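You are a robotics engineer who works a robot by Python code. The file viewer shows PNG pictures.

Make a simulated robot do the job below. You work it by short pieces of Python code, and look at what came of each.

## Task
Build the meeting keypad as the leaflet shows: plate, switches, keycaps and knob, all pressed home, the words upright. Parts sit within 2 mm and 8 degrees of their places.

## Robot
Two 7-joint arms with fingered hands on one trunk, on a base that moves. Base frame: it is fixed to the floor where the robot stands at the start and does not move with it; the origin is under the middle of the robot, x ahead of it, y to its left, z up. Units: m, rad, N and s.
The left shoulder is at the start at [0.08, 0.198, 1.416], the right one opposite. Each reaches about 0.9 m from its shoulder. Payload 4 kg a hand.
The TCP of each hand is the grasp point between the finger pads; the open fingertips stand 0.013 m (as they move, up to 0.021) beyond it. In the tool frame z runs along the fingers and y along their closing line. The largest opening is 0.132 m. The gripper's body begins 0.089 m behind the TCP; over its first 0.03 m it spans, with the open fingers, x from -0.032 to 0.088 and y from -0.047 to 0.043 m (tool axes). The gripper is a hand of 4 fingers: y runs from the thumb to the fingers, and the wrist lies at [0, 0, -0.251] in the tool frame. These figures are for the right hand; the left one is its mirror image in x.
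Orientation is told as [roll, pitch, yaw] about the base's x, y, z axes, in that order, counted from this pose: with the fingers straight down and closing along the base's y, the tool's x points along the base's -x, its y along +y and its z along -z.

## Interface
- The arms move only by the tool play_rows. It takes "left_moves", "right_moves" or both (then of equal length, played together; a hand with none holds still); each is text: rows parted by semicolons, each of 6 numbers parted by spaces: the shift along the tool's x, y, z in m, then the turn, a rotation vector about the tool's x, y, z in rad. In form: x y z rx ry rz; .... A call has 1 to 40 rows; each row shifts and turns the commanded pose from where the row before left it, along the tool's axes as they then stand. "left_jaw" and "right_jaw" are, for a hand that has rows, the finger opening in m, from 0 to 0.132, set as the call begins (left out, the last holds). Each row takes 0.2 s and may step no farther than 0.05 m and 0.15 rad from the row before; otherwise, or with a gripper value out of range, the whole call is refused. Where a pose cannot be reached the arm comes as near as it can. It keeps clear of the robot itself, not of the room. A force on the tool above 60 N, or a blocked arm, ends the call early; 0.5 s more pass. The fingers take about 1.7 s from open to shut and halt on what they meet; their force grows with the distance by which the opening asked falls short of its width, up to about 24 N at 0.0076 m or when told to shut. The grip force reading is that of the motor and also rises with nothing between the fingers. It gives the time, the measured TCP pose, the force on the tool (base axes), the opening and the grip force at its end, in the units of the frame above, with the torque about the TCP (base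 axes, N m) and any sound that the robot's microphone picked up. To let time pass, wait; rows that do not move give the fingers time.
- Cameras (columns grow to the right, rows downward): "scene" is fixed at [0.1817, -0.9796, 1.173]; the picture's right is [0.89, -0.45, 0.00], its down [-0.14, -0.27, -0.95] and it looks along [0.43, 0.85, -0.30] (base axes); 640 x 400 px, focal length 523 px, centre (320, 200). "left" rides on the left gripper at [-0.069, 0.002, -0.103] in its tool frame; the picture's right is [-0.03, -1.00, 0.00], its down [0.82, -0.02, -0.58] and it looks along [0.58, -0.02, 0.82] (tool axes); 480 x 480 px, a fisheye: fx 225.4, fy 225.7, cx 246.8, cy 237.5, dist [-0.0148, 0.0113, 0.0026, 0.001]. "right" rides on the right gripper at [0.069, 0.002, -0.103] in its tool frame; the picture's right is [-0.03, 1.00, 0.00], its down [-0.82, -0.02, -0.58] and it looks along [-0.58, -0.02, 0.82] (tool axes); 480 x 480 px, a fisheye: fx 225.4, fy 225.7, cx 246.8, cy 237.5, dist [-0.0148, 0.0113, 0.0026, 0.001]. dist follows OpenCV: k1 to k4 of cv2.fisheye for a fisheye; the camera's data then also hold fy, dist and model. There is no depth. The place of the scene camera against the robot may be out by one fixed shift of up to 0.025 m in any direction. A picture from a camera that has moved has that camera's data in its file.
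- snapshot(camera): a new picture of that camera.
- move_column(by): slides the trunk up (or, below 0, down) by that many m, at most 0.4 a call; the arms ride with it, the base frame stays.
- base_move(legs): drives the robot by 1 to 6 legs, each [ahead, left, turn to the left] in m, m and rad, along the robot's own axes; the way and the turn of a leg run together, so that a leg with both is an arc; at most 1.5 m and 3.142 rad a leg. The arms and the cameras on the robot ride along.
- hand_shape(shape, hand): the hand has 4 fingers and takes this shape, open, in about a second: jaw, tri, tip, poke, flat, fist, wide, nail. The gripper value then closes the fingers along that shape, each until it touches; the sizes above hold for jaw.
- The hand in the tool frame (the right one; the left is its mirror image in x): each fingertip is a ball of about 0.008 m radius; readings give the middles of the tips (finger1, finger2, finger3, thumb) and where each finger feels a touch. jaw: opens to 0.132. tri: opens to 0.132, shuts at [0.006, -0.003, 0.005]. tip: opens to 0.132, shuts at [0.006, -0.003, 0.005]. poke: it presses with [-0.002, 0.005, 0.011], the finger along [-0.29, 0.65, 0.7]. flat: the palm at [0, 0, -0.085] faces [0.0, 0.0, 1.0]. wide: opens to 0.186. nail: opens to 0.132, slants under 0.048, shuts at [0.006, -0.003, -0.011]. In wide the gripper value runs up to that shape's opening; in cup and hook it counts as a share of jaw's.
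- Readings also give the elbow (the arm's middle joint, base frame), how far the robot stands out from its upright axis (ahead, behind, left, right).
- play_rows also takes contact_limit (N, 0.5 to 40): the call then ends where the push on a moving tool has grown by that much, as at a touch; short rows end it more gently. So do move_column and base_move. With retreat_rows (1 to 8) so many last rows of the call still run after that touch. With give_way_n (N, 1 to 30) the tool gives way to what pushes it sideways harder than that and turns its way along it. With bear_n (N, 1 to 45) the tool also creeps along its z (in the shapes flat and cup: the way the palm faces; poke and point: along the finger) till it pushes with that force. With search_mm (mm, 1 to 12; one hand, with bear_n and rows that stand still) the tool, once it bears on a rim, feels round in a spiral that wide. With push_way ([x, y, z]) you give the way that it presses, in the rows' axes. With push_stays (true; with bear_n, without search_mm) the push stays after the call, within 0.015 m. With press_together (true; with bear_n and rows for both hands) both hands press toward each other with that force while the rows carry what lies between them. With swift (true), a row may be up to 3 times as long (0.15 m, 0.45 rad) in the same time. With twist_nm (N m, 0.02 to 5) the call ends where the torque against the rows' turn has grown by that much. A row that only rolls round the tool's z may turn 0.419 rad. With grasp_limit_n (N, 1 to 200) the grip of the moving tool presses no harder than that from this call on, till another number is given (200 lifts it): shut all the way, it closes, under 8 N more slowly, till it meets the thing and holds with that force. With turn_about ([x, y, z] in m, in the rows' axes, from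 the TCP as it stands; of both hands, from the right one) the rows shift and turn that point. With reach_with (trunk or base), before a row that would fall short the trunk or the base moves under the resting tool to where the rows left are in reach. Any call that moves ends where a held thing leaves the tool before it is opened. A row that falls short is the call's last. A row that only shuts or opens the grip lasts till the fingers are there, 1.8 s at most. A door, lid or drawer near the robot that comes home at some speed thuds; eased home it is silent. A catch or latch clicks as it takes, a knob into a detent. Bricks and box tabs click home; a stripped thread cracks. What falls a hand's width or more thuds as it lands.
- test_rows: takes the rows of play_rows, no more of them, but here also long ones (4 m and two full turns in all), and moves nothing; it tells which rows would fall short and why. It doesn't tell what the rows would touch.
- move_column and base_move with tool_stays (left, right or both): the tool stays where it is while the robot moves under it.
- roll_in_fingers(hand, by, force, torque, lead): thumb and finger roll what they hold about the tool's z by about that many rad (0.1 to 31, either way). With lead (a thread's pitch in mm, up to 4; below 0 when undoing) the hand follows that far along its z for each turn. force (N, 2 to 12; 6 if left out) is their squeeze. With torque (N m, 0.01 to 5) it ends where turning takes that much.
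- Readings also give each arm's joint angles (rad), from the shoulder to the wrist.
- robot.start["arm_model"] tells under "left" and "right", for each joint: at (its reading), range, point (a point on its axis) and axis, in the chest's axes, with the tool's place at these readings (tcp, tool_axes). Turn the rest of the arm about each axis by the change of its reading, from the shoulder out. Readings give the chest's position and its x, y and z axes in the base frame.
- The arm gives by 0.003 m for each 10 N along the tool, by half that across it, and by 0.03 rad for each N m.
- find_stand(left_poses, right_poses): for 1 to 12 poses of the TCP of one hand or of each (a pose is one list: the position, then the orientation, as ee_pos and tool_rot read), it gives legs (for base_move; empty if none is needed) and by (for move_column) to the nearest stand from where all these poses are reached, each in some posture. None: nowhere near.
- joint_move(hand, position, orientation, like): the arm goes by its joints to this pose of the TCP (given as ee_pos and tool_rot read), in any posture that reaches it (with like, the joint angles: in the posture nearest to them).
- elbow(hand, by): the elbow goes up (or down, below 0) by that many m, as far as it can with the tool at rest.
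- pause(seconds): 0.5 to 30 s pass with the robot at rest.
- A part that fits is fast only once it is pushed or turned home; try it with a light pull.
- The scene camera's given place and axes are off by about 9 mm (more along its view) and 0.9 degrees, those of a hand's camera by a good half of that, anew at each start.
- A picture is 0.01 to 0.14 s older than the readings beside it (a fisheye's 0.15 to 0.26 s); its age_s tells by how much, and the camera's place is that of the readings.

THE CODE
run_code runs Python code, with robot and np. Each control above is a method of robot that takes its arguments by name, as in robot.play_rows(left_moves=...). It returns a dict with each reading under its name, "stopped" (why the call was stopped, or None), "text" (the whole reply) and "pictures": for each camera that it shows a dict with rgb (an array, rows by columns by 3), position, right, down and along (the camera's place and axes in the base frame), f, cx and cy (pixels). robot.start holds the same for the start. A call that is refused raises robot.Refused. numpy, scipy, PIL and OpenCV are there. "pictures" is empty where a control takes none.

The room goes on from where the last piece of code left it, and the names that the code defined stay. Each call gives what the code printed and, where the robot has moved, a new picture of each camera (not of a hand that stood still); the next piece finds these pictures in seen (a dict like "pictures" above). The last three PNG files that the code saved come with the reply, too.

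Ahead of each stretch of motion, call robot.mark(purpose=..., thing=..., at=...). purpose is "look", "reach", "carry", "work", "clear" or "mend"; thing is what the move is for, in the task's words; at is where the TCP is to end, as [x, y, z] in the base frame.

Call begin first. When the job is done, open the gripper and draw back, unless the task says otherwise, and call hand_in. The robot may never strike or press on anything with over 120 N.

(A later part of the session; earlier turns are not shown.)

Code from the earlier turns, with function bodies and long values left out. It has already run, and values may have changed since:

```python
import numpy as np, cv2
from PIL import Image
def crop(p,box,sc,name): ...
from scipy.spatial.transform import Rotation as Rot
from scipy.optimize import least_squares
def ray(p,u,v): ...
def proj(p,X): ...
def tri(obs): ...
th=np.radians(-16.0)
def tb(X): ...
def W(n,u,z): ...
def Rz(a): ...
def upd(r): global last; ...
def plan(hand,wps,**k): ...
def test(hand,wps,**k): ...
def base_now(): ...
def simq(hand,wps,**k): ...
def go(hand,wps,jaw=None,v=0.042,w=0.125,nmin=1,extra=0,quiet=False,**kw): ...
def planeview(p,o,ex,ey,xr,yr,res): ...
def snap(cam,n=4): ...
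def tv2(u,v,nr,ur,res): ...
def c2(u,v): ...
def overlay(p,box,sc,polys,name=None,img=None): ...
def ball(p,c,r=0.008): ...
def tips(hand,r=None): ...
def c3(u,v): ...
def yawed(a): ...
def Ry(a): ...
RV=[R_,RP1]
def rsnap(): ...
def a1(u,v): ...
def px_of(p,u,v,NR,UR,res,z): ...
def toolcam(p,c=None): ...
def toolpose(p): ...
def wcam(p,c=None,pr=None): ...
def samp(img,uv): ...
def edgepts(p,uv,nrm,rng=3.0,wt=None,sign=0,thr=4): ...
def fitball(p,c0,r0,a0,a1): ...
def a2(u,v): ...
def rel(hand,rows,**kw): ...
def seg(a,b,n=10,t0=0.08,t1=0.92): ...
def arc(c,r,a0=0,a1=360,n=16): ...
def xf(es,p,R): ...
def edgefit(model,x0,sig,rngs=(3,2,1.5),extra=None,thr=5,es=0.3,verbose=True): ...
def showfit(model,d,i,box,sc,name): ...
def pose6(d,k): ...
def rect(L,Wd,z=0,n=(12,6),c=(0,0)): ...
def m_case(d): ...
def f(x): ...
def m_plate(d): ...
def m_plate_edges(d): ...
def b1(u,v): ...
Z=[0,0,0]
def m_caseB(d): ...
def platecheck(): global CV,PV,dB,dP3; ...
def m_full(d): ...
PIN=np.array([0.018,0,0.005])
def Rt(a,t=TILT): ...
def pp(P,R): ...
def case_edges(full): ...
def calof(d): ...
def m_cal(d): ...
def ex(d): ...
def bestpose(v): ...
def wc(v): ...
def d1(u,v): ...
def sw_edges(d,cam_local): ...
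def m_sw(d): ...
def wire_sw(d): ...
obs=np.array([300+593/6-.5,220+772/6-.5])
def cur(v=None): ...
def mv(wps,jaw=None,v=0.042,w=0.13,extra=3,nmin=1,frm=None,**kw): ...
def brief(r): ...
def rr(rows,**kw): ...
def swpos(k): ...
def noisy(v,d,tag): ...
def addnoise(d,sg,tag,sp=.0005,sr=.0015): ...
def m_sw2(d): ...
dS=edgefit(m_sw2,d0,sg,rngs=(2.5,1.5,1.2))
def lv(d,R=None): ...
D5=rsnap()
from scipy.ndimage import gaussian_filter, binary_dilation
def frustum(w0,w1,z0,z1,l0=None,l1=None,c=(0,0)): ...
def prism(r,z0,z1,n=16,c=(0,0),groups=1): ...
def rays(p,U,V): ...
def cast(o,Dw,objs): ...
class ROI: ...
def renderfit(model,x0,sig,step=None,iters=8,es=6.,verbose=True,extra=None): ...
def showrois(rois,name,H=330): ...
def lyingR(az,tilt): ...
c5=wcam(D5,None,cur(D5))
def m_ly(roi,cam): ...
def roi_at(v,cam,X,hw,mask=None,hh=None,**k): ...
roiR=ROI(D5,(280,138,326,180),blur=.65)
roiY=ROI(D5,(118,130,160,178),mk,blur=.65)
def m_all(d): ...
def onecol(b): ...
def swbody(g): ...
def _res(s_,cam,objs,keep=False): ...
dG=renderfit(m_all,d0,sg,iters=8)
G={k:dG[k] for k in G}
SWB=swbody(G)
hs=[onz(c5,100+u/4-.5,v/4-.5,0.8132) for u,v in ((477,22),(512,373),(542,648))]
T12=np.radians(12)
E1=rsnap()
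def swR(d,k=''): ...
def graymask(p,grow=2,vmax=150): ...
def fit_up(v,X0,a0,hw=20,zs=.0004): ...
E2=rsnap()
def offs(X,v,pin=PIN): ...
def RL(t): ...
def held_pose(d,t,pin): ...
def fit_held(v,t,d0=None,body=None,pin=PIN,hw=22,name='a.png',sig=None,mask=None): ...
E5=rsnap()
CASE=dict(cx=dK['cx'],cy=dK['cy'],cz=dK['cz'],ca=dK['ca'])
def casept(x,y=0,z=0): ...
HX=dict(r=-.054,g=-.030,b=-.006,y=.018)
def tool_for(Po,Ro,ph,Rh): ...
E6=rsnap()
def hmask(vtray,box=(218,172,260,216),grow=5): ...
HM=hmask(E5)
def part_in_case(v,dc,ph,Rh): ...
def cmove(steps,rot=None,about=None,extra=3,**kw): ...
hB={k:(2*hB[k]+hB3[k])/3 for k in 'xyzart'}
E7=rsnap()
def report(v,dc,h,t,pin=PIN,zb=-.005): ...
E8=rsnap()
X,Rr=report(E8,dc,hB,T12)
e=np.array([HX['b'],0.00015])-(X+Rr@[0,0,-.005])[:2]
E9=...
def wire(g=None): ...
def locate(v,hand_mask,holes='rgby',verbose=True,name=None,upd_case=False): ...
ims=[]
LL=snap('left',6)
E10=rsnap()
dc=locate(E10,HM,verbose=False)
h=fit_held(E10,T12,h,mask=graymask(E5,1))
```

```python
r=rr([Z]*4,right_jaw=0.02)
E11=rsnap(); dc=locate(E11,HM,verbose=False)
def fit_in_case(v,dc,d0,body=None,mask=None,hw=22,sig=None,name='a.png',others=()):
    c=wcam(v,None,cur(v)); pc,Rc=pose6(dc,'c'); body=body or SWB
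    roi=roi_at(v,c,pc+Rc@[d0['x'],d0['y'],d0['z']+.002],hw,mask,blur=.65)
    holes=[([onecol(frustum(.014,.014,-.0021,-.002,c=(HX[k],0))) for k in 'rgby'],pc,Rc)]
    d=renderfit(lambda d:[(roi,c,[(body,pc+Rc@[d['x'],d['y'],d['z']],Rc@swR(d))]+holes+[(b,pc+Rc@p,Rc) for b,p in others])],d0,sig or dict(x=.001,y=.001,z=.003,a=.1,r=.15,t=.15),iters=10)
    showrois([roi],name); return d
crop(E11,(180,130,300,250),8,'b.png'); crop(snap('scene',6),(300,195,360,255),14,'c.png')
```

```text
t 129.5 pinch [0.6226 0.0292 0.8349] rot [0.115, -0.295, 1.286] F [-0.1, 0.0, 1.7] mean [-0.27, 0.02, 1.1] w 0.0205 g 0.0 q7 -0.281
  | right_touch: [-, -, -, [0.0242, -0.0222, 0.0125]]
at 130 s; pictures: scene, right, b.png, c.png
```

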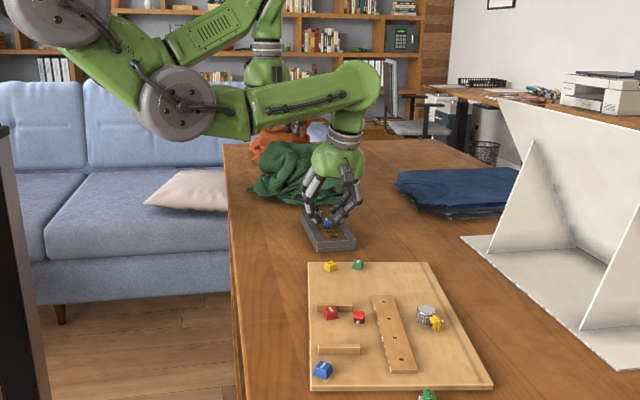

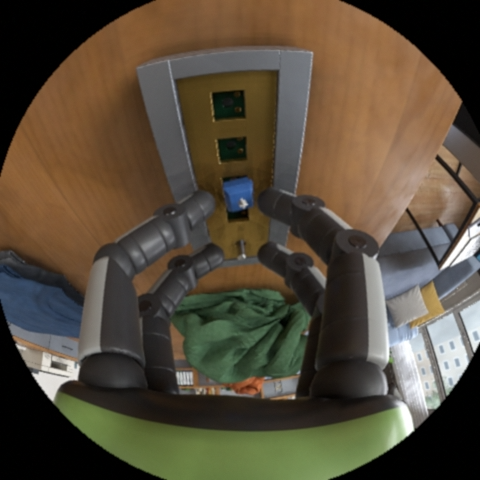

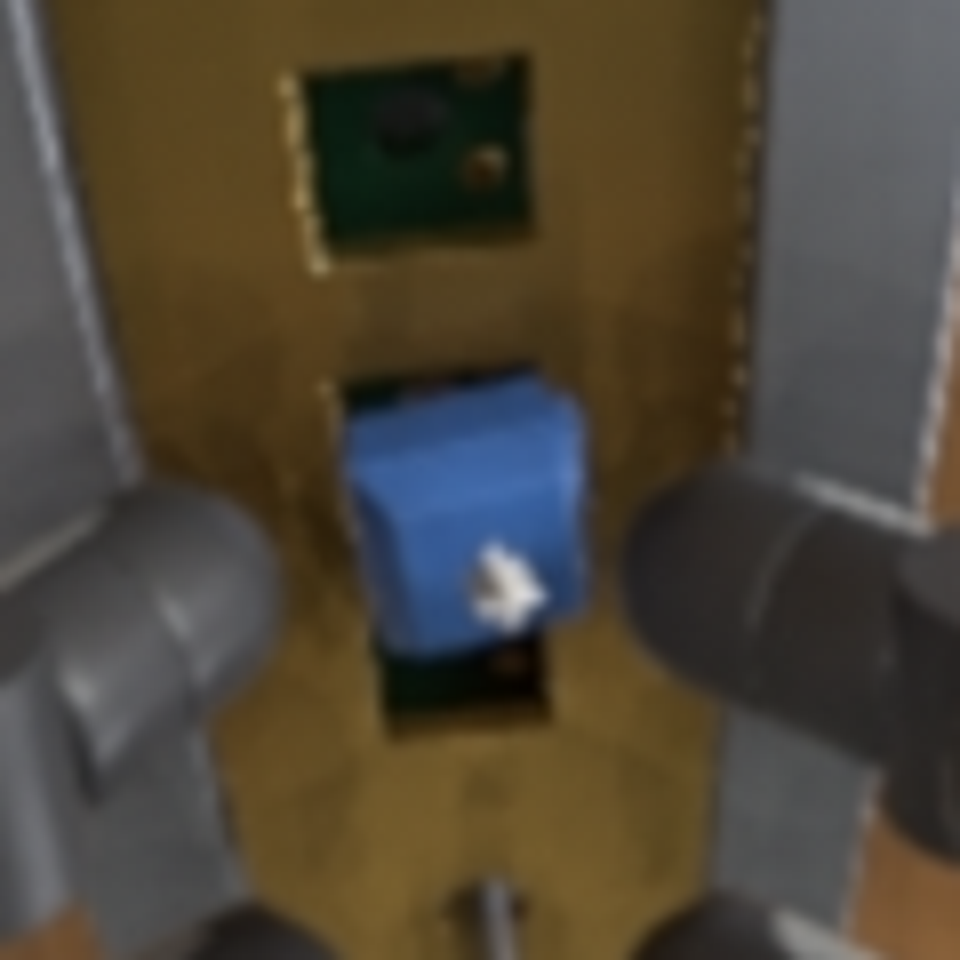

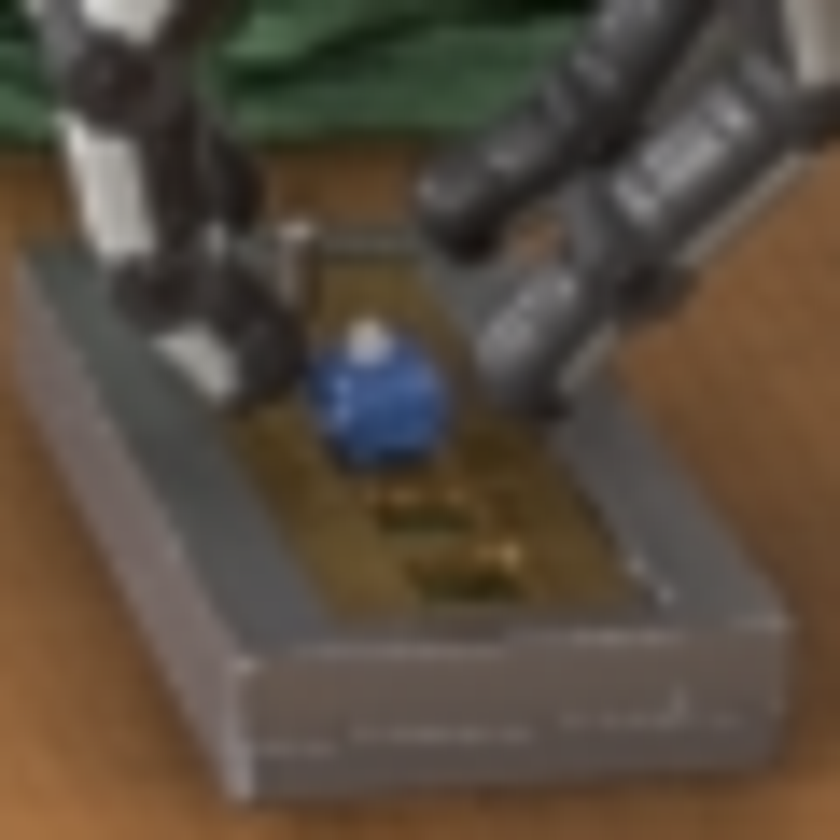

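```python
SS=snap('scene',8)
def camadj(p,d,tag):
    q=dict(p); q['position']=p['position']+[d[tag+str(j)] for j in range(3)]; Rm=Rot.from_rotvec([d[tag+str(j)] for j in range(3,6)]).as_matrix()
    for k in ('right','down','along'): q[k]=Rm@p[k]
    return q
pc,Rc=pose6(CASE,'c')
# scene camera: points known in the base frame
def ss(u,v): return np.array([300+u/14-.5,195+v/14-.5])
pts3=[casept(-.08,.036),casept(-.08,-.036),casept(.08,.036),casept(-.08,.036,-.0235),casept(-.08,-.036,-.0235),casept(.05,0,.0135)]+[h for h in hs]+[np.array([dS['gx'],dS['gy'],.8285])]
pts2=[ss(243,663),ss(790,622),ss(15,250),ss(238,805),ss(785,762),ss(297,232)]+[np.array([295+u/6-.5,240+v/6-.5]) for u,v in ((639,716),(598,585),(563,470))]+[obs]
def f(x):
    q=camadj(SS,{'s%d'%j:x[j] for j in range(6)},'s'); return np.r_[((proj(q,np.array(pts3))-pts2)/np.r_[[.3]*6,[.6]*4][:,None]).ravel(),x[:3]/.015,x[3:]/.016]
o=least_squares(f,np.zeros(6)); print(o.x,o.fun.round(1)); sd_={'s%d'%j:o.x[j] for j in range(6)}
def m_sc(d):
    o_=rect(.160,.072,n=(24,10)); i=rect(.141,.043,n=(24,8)); es=[o_['mX'],i['mX'],seg([-.078,-.036,0],[-.025,-.036,0],10),seg([-.078,.036,0],[.0,.036,0],10),seg([-.08,-.03,-.0235],[-.08,.03,-.0235],8),seg([-.08,-.036,-.004],[-.08,-.036,-.02],4),seg([-.075,.036,-.0235],[.07,.036,-.0235],12)]
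    for k in 'rg': h=rect(.014,.014,-.002,n=(2,4),c=(HX[k],0)); es+=[h['mX'],h['pY'],h['mY']]
    return [(camadj(SS,d,'s'),xf(es,pc,Rc))]
sd_=edgefit(m_sc,sd_,{'s%d'%j:(.003 if j<3 else .003) for j in range(6)},rngs=(1.2,1.))
showfit(m_sc,sd_,0,(295,200,365,260),14,'c.png'); cS=camadj(SS,sd_,'s')
def platebodies():
    b=[]; t=(-.005,-.002); xs=[-.07]+[HX[k]+e for k in 'rgby' for e in (-.007,.007)]+[.07]
    def box(x0,x1,y0,y1): f_=frustum(y1-y0,y1-y0,*t,x1-x0,x1-x0,c=((x0+x1)/2,(y0+y1)/2)); return f_
    return b
HOLES=[onecol(frustum(.014,.014,-.0021,-.002,c=(HX[k],0))) for k in 'rgby']
cH=wcam(E11,None,cur(E11)); pH,RH=pose6(dc,'c')
roiH=roi_at(E11,cH,pH+RH@[-.006,0,.005],21,graymask(E11,1),hh=25,blur=.65); roiS=roi_at(SS,cS,casept(-.006,0,.005),7,graymask(SS,0),hh=9,blur=.6,ss=6)
def m_j(d,both=True):
    out=[(roiH,cH,[(SWB,pH+RH@[d['x'],d['y'],d['z']],RH@swR(d)),(HOLES,pH+RH@[0,.00025,0],RH)])]
    if both: out.append((roiS,cS,[(SWB,pc+Rc@[d['x'],d['y'],d['z']],Rc@swR(d)),(HOLES,pc,Rc)]))
    return out
for x0,z0 in ((-.007,.0055),(-.0052,.003)):
    dj=renderfit(m_j,dict(x=x0,y=.0007,z=z0,a=0,r=-.22,t=.03),dict(x=.002,y=.002,z=.003,a=.15,r=.15,t=.15),iters=12); print(dj['_cost'])
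showrois([roiH,roiS],'a.png',420)
```

```text
[-0.0078  0.0077  0.0186 -0.0226  0.0061  0.0057] [-0.2  0.4  0.2 -0.8 -0.7 -2.7  0.9  7.   0.2  5.8 -0.  -6.9  0.1 -1.3
  0.7 -1.   0.6 -0.8 -1.7 -2.2 -0.5  0.5  1.2 -1.4  0.4  0.4]
n 70 of 78 rms px 0.26 s0=-8.68(1.98) s1=3.71(2.02) s2=19.58(2.00) s3=-22.62(2.20) s4=5.64(2.53) s5=7.28(1.92)
it 3 rms 4.0 x=-7.34(0.17) y=1.04(0.05) z=6.93(0.18) a=25.52(5.88) r=-217.80(6.79) t=-14.63(8.38)
344.2600583218719
it 5 rms 4.0 x=-7.38(0.17) y=1.03(0.05) z=6.95(0.17) a=22.86(5.98) r=-217.64(6.87) t=-13.50(8.46)
348.160068989801
at 130 s; pictures: c.png, a.png
```

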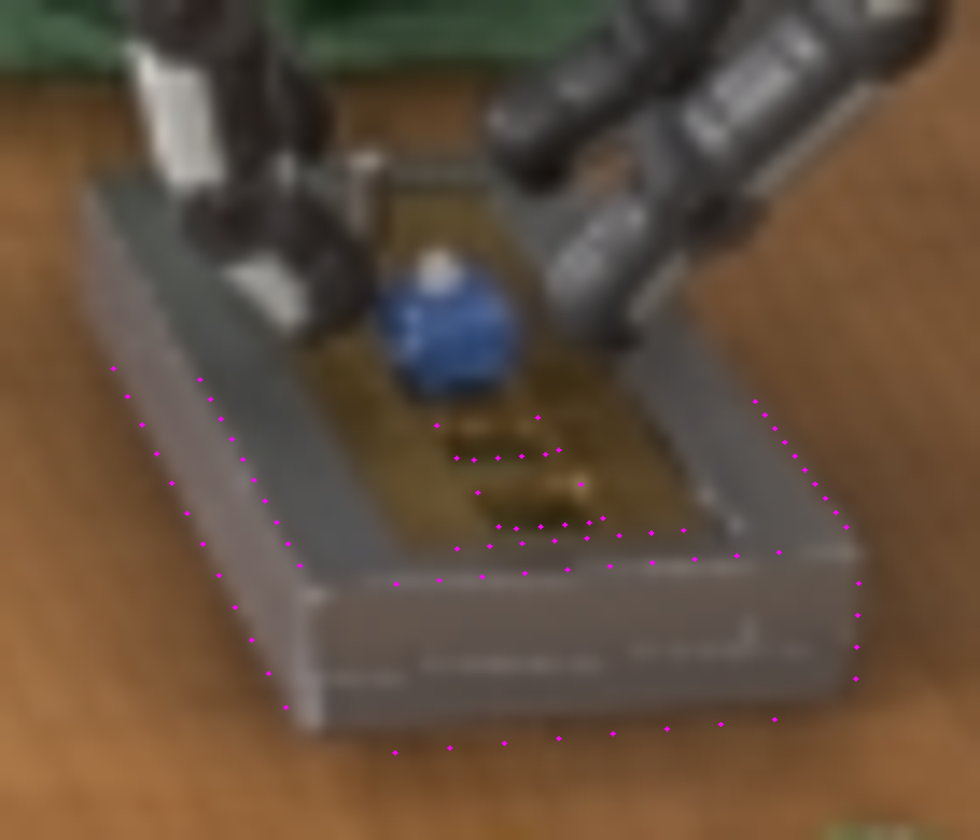

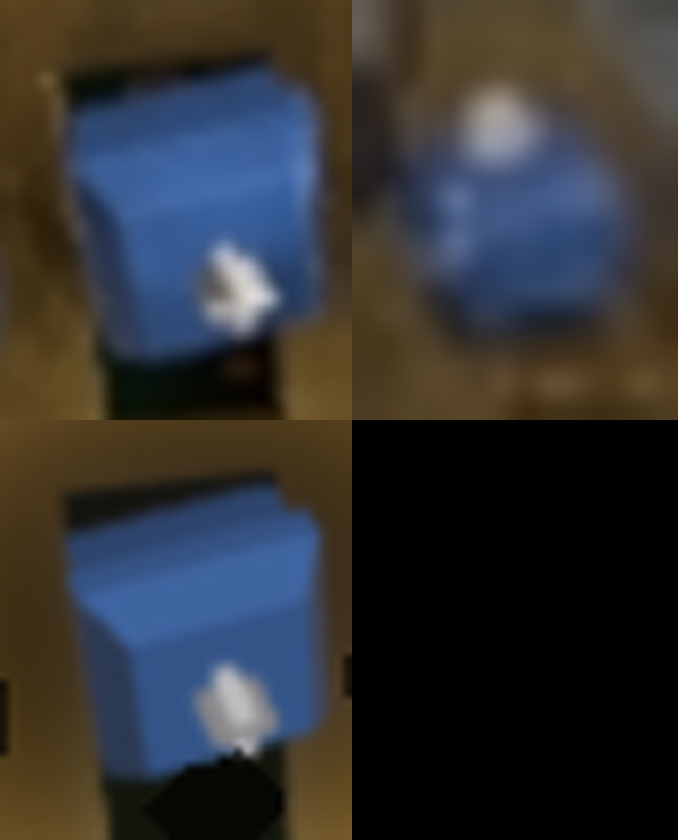

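```python
def m_sc(d):
    o_=rect(.160,.072,n=(24,10)); es=[o_['mX'],seg([-.078,-.036,0],[-.025,-.036,0],10),seg([-.078,.036,0],[.0,.036,0],10),seg([-.08,-.03,-d['H']],[-.08,.03,-d['H']],8),seg([-.08,-.036,-.004],[-.08,-.036,-.018],4),seg([-.075,.036,-d['H']],[.07,.036,-d['H']],12),seg([-.06,.0215,0],[-.02,.0215,0],8)]
    for k in 'rg': h=rect(.014,.014,-.002,n=(2,4),c=(HX[k],0)); es+=[h['mX'],h['pY'],h['mY']]
    return [(camadj(SS,d,'s'),xf(es,pc,Rc))]
sd_['H']=.020
sd_=edgefit(m_sc,sd_,dict({'s%d'%j:.003 for j in range(6)},H=.002),rngs=(1.2,1.)); cS=camadj(SS,sd_,'s')
showfit(m_sc,sd_,0,(295,200,365,260),14,'c.png')
mS=np.ones((400,640),bool); mS[:223,:322]=False; mS[:222,332:]=False
roiS=roi_at(SS,cS,casept(-.006,0,.004),7,mS,hh=9,blur=.6,ss=6)
for x0,z0 in ((-.007,.0065),(-.0052,.003)):
    dj=renderfit(m_j,dict(x=x0,y=.0007,z=z0,a=0,r=-.22,t=.03),dict(x=.002,y=.002,z=.003,a=.15,r=.15,t=.15),iters=12); print(dj['_cost'])
showrois([roiH,roiS],'a.png',420)
stemH=(180+505/8-.5,130+590/8-.5); stemS=ss(368,337)
X,e=tri([(dict(cH,position=cH['position']-pH+pc),*stemH),(cS,*stemS)]); print('stem top in case',Rc.T@(X-pc)*1e3,e)
LL=snap('left',6); crop(LL,(215,240,300,325),10,'b.png')
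```

```text
n 75 of 78 rms px 0.26 s0=-8.76(1.99) s1=5.71(2.17) s2=17.11(2.03) s3=-21.14(2.20) s4=5.07(2.54) s5=5.45(1.93) H=20.41(0.28)
it 3 rms 4.0 x=-6.94(0.14) y=1.04(0.05) z=6.51(0.14) a=21.89(6.19) r=-223.19(6.79) t=-14.16(8.21)
382.20588534031526
it 5 rms 4.0 x=-6.91(0.17) y=1.03(0.05) z=6.46(0.17) a=21.18(6.04) r=-223.67(6.60) t=-9.64(8.88)
383.0503890676896
stem top in case [-7.3012  2.6105 14.1469] [array([-0.1, -0.1]), array([-0.1, -0. ])]
at 130 s; pictures: c.png, a.png, b.png
```

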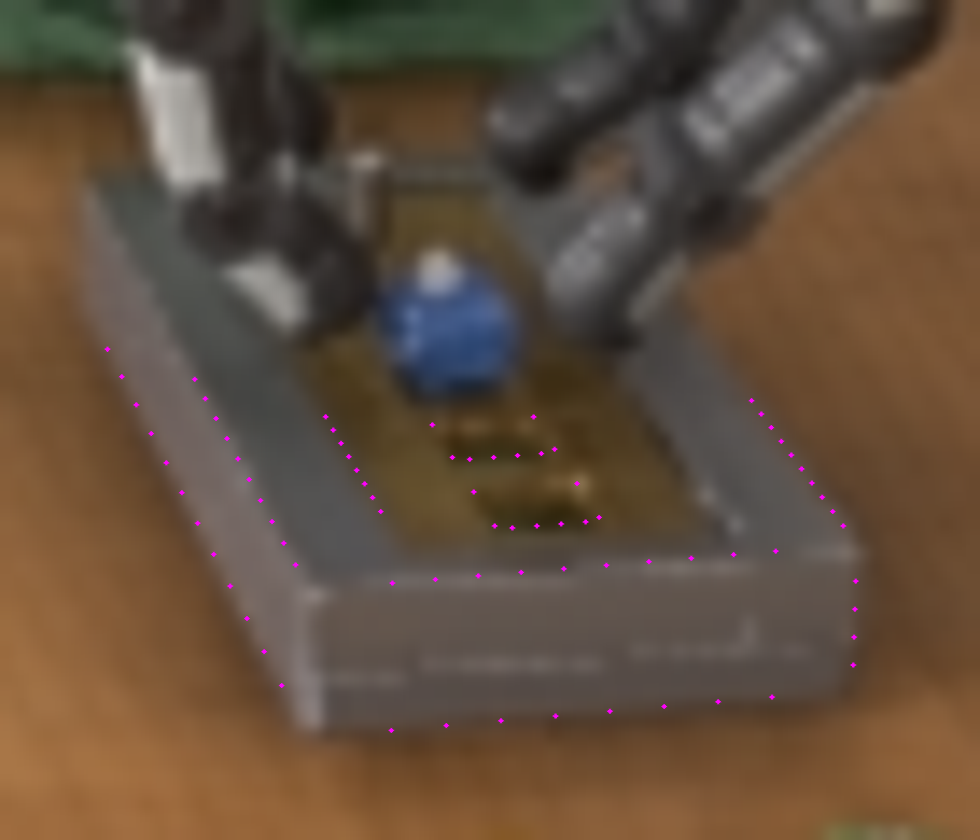

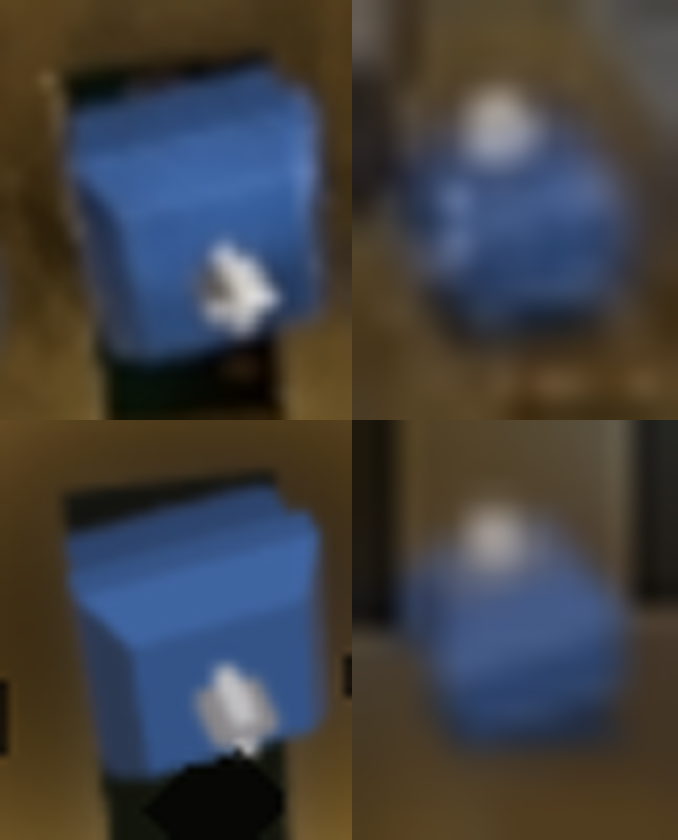

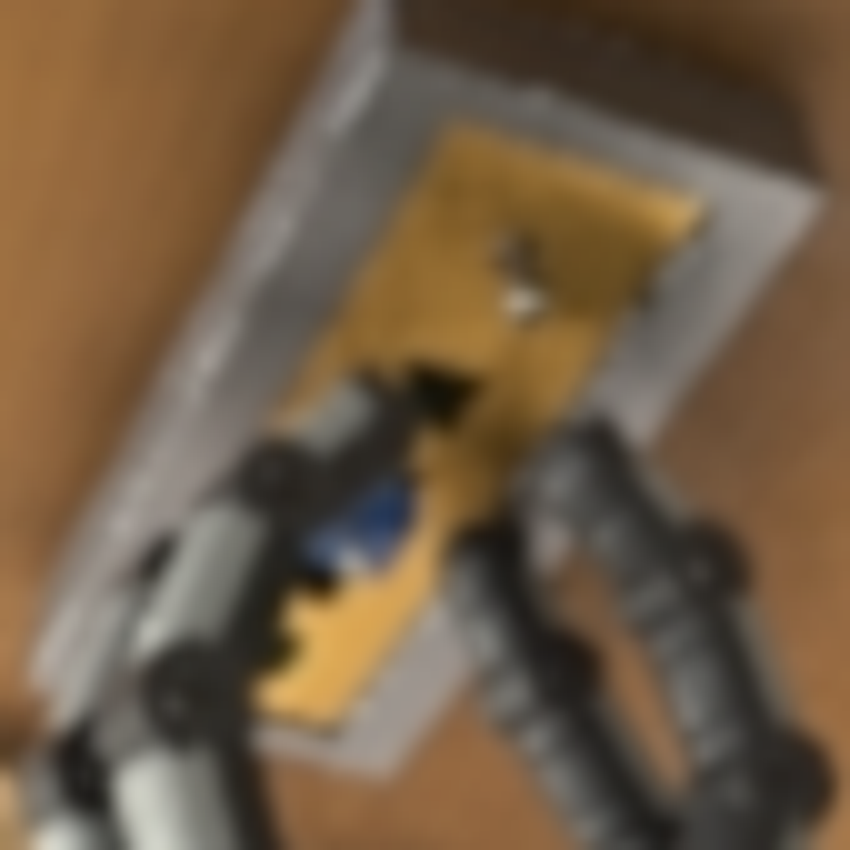

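```python
def incase(c,dcx,uv,axis,val):
    p,R=pose6(dcx,'c'); o=R.T@(c['position']-p); d=R.T@ray(c,*uv); return (o+d*(val-o[axis])/d[axis])*1e3
print('dot g',incase(cH,dc,(180+410/8-.5,130+120/8-.5),0,-.030),'pad',incase(cH,dc,(180+485/8-.5,130+165/8-.5),0,-.030+.004))
d6=locate(E6,HM,verbose=False); c6=wcam(E6,None,cur(E6))
print('dot r',incase(c6,d6,(130+478/5-.5,60+217/5-.5),0,-.054),'dot g',incase(c6,d6,(130+498/5-.5,60+415/5-.5),0,-.030),'dot b',incase(c6,d6,(130+520/5-.5,60+578/5-.5),0,-.006))
r=upd(robot.pause(seconds=1.0)); brief(r)
E12=rsnap()
Image.fromarray(np.hstack([np.clip(overlay(v,(210,130,270,225),11,[]).astype(float)*1.8,0,255).astype(np.uint8) for v in (E11,E12)])).save('b.png')
```

```text
dot g [-30.      -0.196   -7.3671] pad [-26.       4.467   -7.2759]
dot r [-54.      -0.0786  -7.4258] dot g [-30.      -0.1018  -7.9626] dot b [-6.      0.4822 -8.76  ]
t 130.5 pinch [0.6225 0.0295 0.834 ] rot [0.115, -0.295, 1.286] F [-1.1, -0.3, 2.3] mean [-1.07, -0.02, 1.83] w 0.0194 g 0.0 q7 -0.279
  | right_touch: [-, -, -, [0.0218, -0.0218, 0.0128]]
at 131 s; pictures: scene, b.png
```

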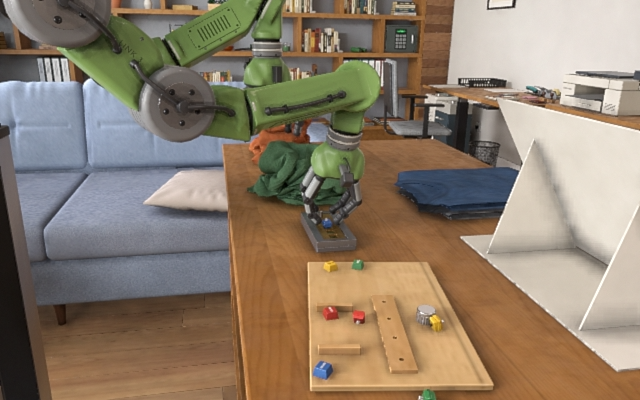

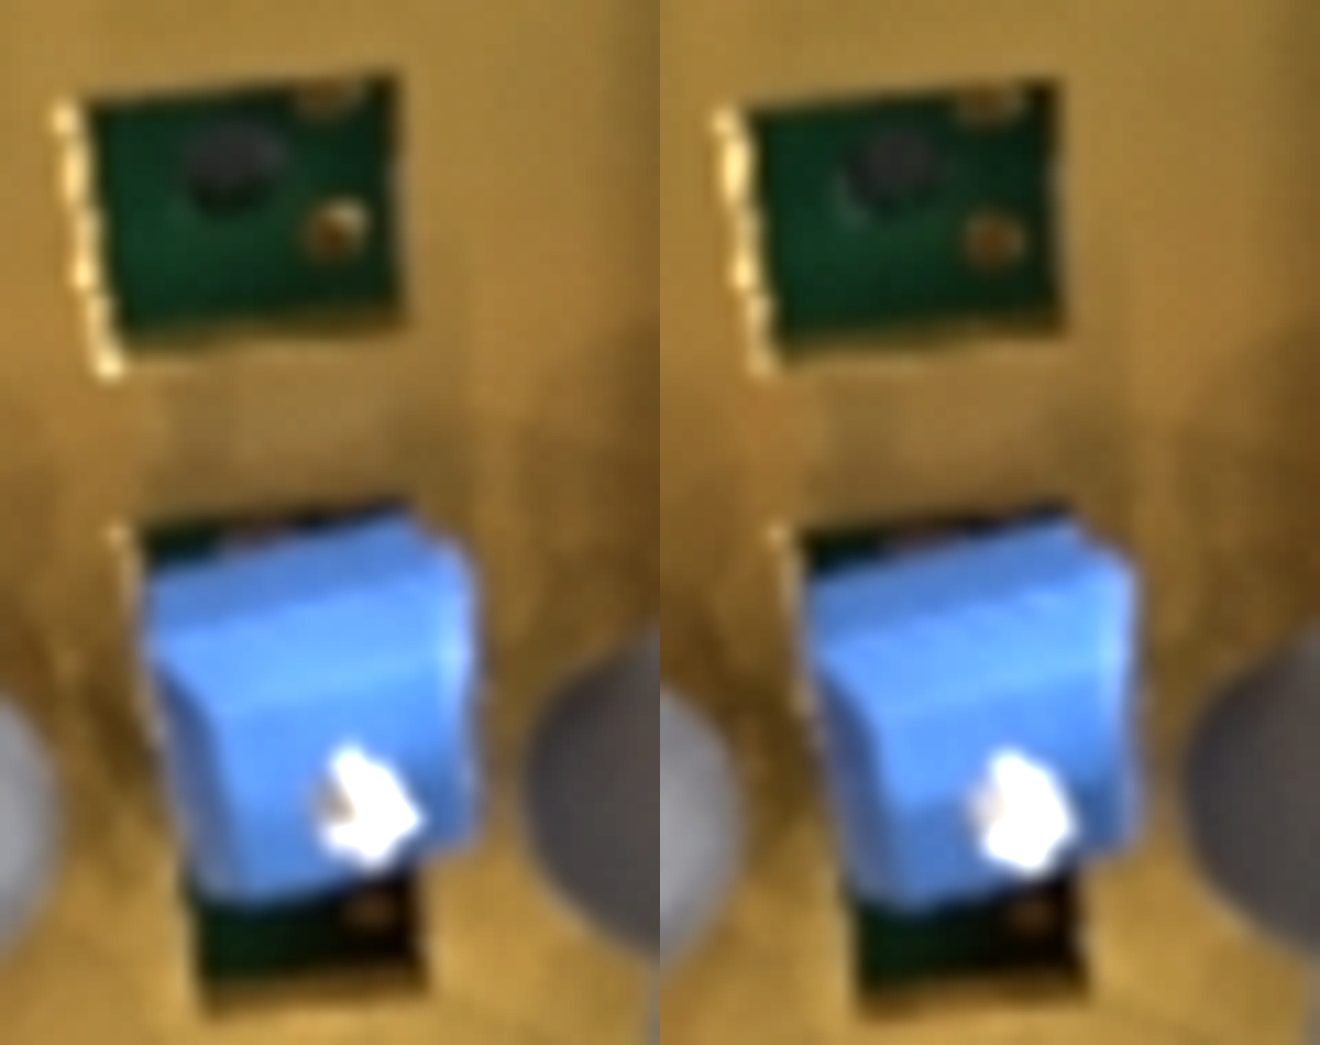

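```python
aC=CASE['ca']-th
robot.mark(purpose='work',thing='blue switch',at=list(map(float,casept(-.006,0,.02))))
r=mv([pp(casept(-.006,0,.024),Rt(aC,T12)),pp(casept(-.0065,0,.031),Rt(aC,T12))],v=0.008,w=.06,extra=0)
r=rr([Z]*3,right_jaw=0.0,grasp_limit_n=10); print(r['right_fingertips'])
E13=rsnap(); HMc=hmask(E5,None)
dc13=locate(E13,HM); c13=wcam(E13,None,cur(E13)); p13,R13=pose6(dc13,'c')
roi13=roi_at(E13,c13,p13+R13@[-.006,0,.006],19,graymask(E13,1),hh=22,blur=.65)
def m_j2(d): return m_j(d)+[(roi13,c13,[(SWB,p13+R13@[d['x'],d['y'],d['z']],R13@swR(d)),(HOLES,p13+R13@[0,.00025,0],R13)])]
dj=renderfit(m_j2,dj,dict(x=.002,y=.002,z=.003,a=.15,r=.15,t=.15),iters=12); showrois([roiH,roi13],'a.png',420)
LL=snap('left',6); crop(LL,(215,240,300,325),10,'b.png'); crop(snap('scene',6),(300,195,360,255),14,'c.png')
```

```text
t 131.8 pinch [0.6211 0.0264 0.8542] rot [-0.003, -0.212, 1.325] F [0.4, -1.0, 0.0] mean None w 0.0197 g 0.0 q7 -0.262
t 133.3 pinch [0.6208 0.0263 0.8538] rot [-0.002, -0.212, 1.325] F [-0.2, 0.8, -0.3] mean [0.06, -0.31, 0.02] w 0.0001 g 9.9 q7 -0.262
[[0.0185, 0.0054, 0.0051], [-0.0173, 0.0047, 0.0055], [-0.0175, -0.0047, 0.005], [0.019, -0.006, 0.0048]]
n 91 of 97 rms px 0.18 cx=606.69(0.05) cy=-138.24(0.06) cz=823.72(0.12) ca=1325.77(1.08) cr=-0.25(2.98) cp=-1.64(2.35) qx=-0.12(0.08) qy=0.34(0.06)
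it 2 rms 4.0 x=-7.00(0.12) y=1.17(0.04) z=6.52(0.13) a=32.73(4.47) r=-205.49(5.44) t=-5.99(6.75)
at 133 s; pictures: scene, right, a.png, b.png, c.png
```

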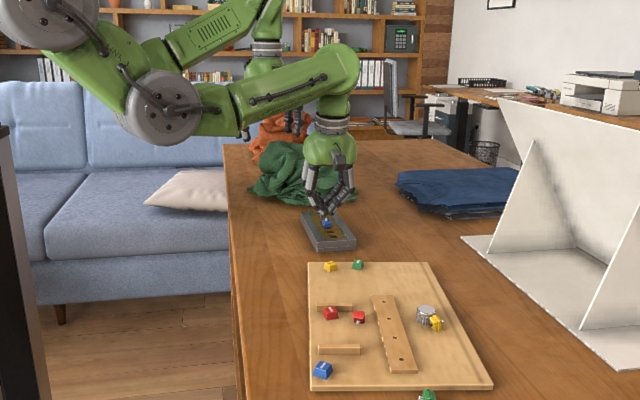

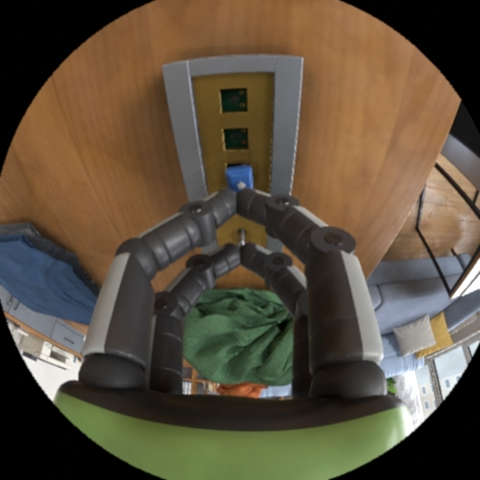

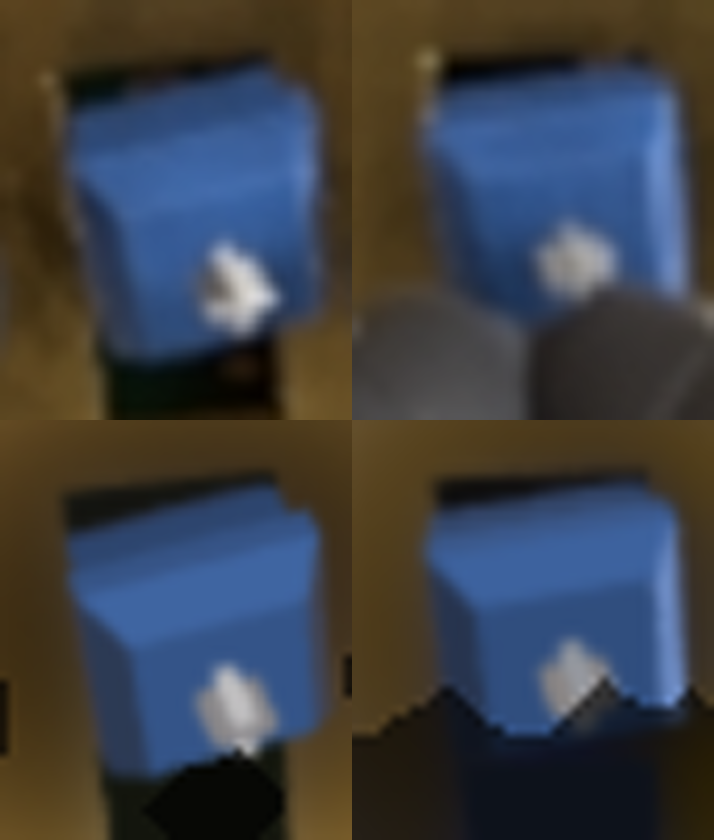

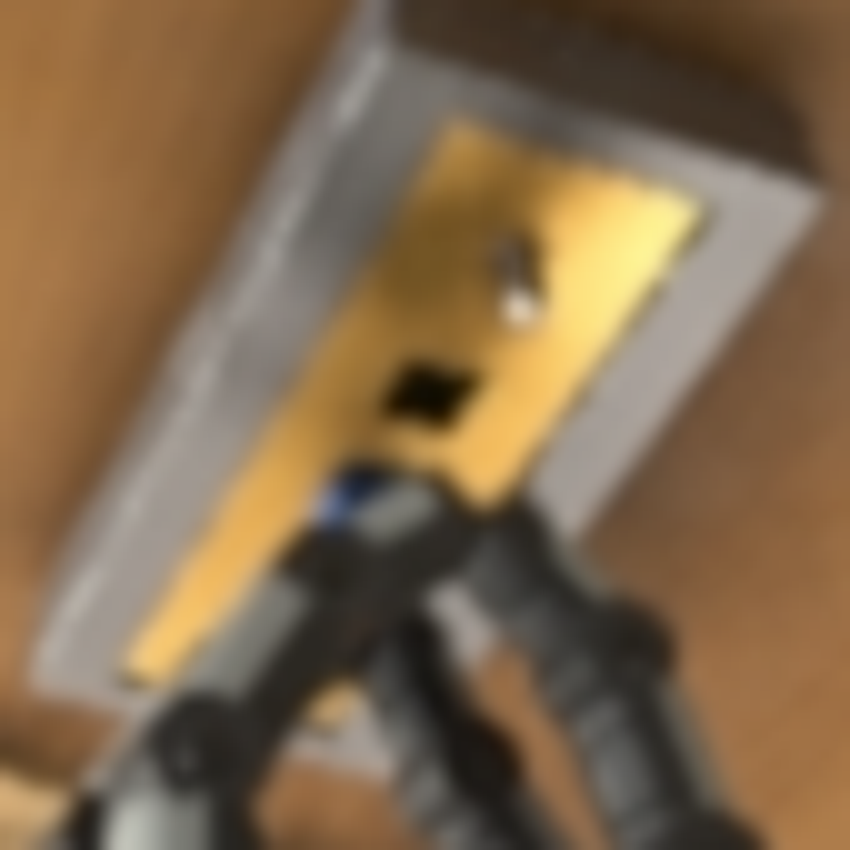

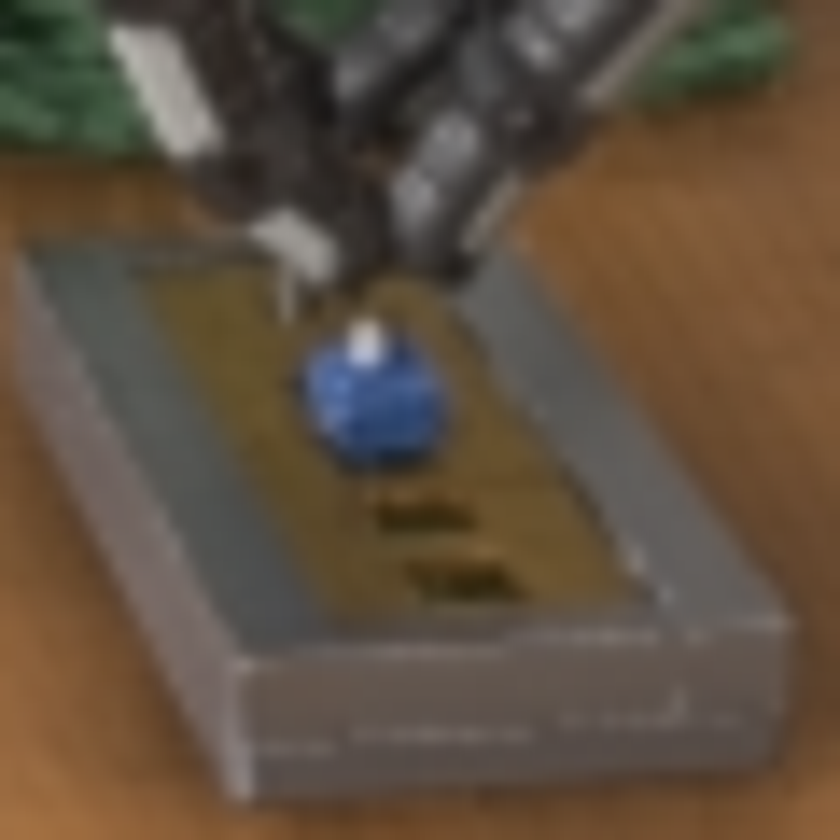

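```python
Image.fromarray(np.vstack([np.hstack([overlay(v,(c[0]-32,c[1]-32,c[0]+32,c[1]+32),8,[]) for v,c in row]) for row in ([(E2,(314,102)),(E1,(310,99)),(D5,(303,160))],[(E2,(105,108)),(E1,(121,100)),(D5,(139,153))])])).save('a.png')
cE2=wcam(E2,None,cur(E2)); cE1=wcam(E1,None,cur(E1))
Xr=W(0.6023,-0.2914,0.8161); Xy=W(0.6973,-0.321,0.8163)
mk2=np.ones((480,480),np.uint8); cv2.circle(mk2,(128,142),27,0,-1); cv2.circle(mk2,(137,134),22,0,-1)
rR=roi_at(E2,cE2,Xr,29,blur=.65); rY=roi_at(E2,cE2,Xy,25,mk2>0,blur=.65)
def m_l2(d):
    b=swbody(d); o=np.array([d['ox'],d['oy'],d['oz']]); out=[]
    for roi,c,k,oo in ((roiR,c5,'R',0),(roiY,c5,'Y',0),(rR,cE2,'R',o),(rY,cE2,'Y',o)): out.append((roi,c,[(b,np.array([d[k+'x'],d[k+'y'],d[k+'z']])+oo,lyingR(d[k+'a'],d[k+'t']))]))
    return out
d0=dict(dG,ox=0,oy=0,oz=0); sg={k:.0005 for k in G}; sg.update(ox=.001,oy=.001,oz=.0007,hp=.001)
for k in 'RY':
    for j in 'xyzat': sg[k+j]=.3 if j in 'at' else (.0005 if j=='z' else .002)
dL=renderfit(m_l2,d0,sg,iters=8)
for k in 'RY': print(tb([dL[k+j] for j in 'xyz']),np.degrees([dL[k+'a'],dL[k+'t']]))
showrois([rR,rY,roiR,roiY],'b.png',340)
```

```text
it 7 rms 4.6 wb=13.55(0.05) wb0=12.14(0.12) hb=5.61(0.05) hc=1.68(0.06) wf=14.83(0.05) hf=2.63(0.05) wt=11.46(0.14) ht=5.91(0.05) hs=9.94(0.09) hp=2.41(0.09) rp=1.57(0.06) ox=-1.41(0.04) oy=-0.74(0.06) oz=1.98(0.07) Rx=498.70(0.05) Ry=-445.71(0.08) Rz=816.00(0.09) Ra=-2015.52(3.56) Rt=1996.16(5.23) Yx=582.76(0.09) Yy=-500.09(0.05) Yz=815.29(0.10) Ya=31.94(5.29) Yt=1278.08(5.59)
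[ 0.6022 -0.291   0.816 ] [-115.4809  114.3717]
[ 0.698  -0.3201  0.8153] [ 1.8301 73.2283]
at 133 s; pictures: a.png, b.png
```

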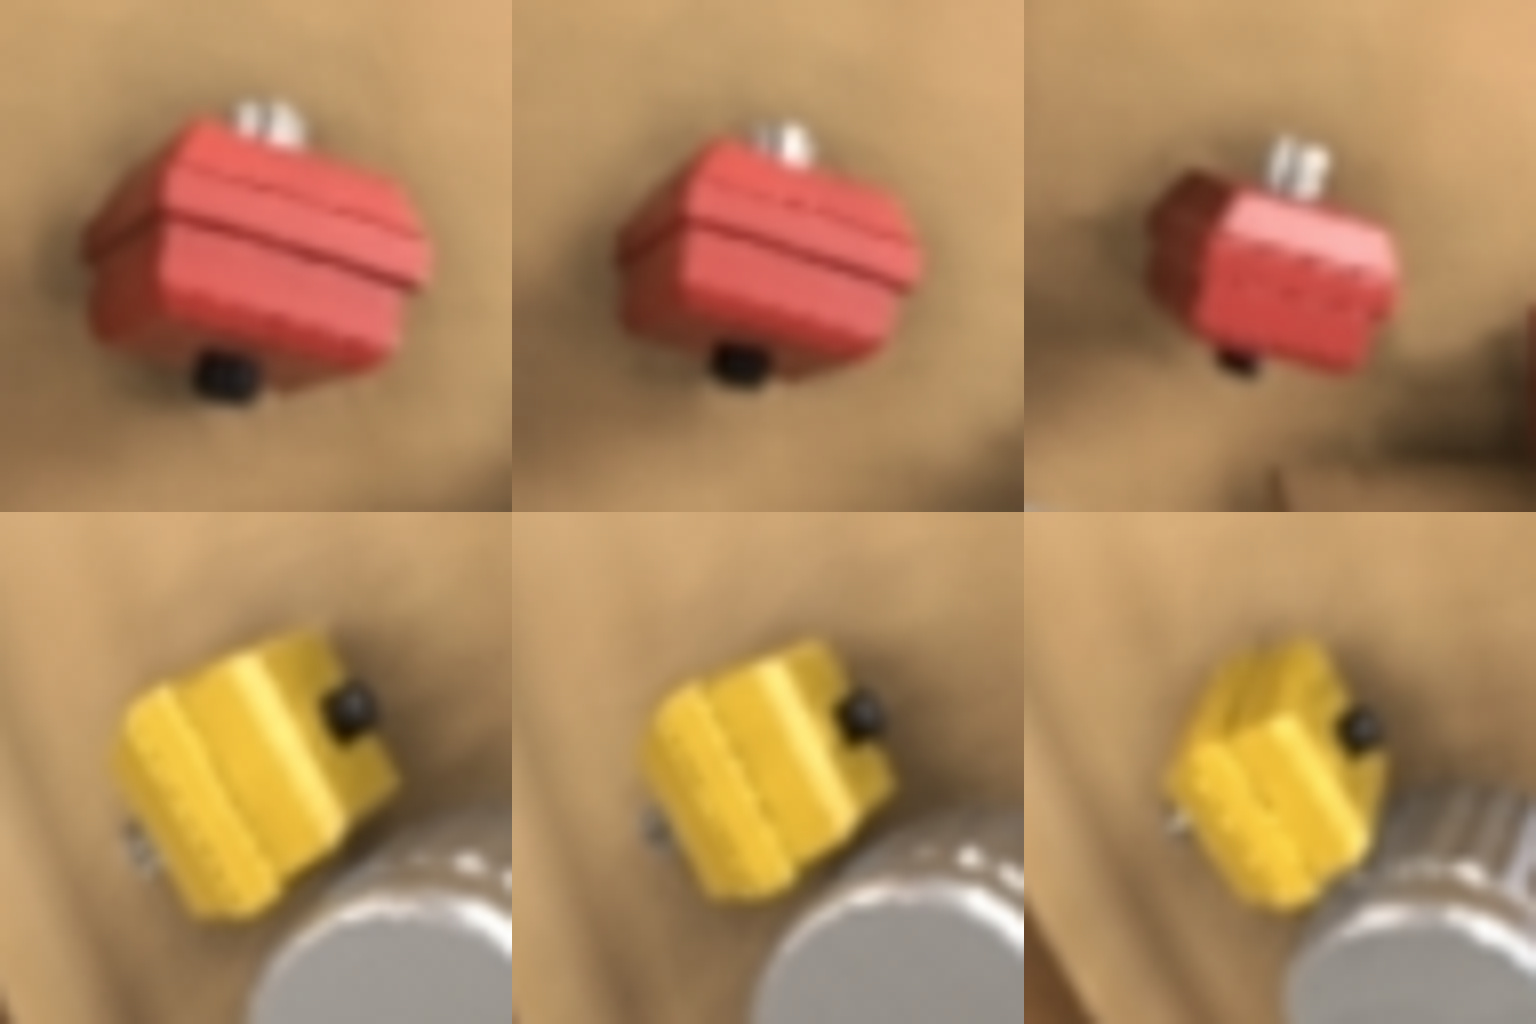

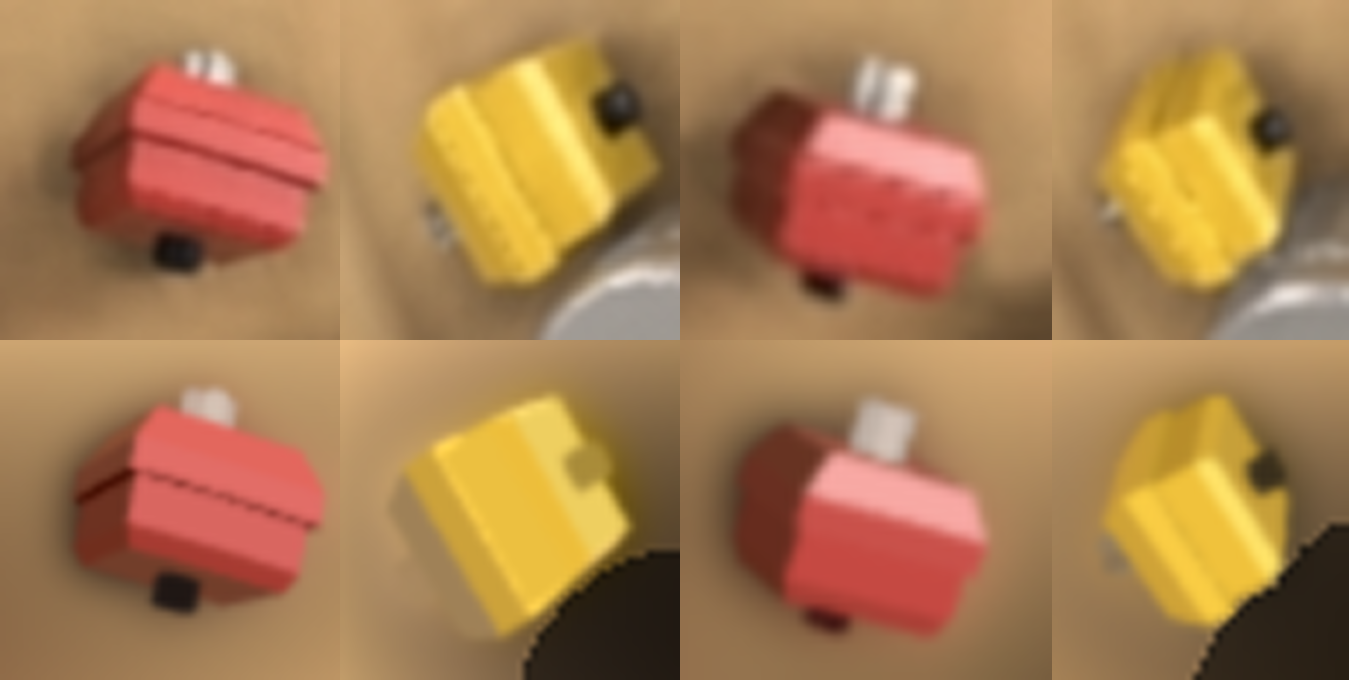

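```python
from PIL import Image
v=rsnap()
Image.fromarray(cv2.resize(v['rgb'],None,fx=2,fy=2,interpolation=cv2.INTER_CUBIC)).save('a.png')
s=snap('scene',4)
Image.fromarray(cv2.resize(s['rgb'].astype(np.uint8),None,fx=2,fy=2,interpolation=cv2.INTER_CUBIC)).save('b.png')
```

```text
at 133 s; pictures: a.png, b.png
```

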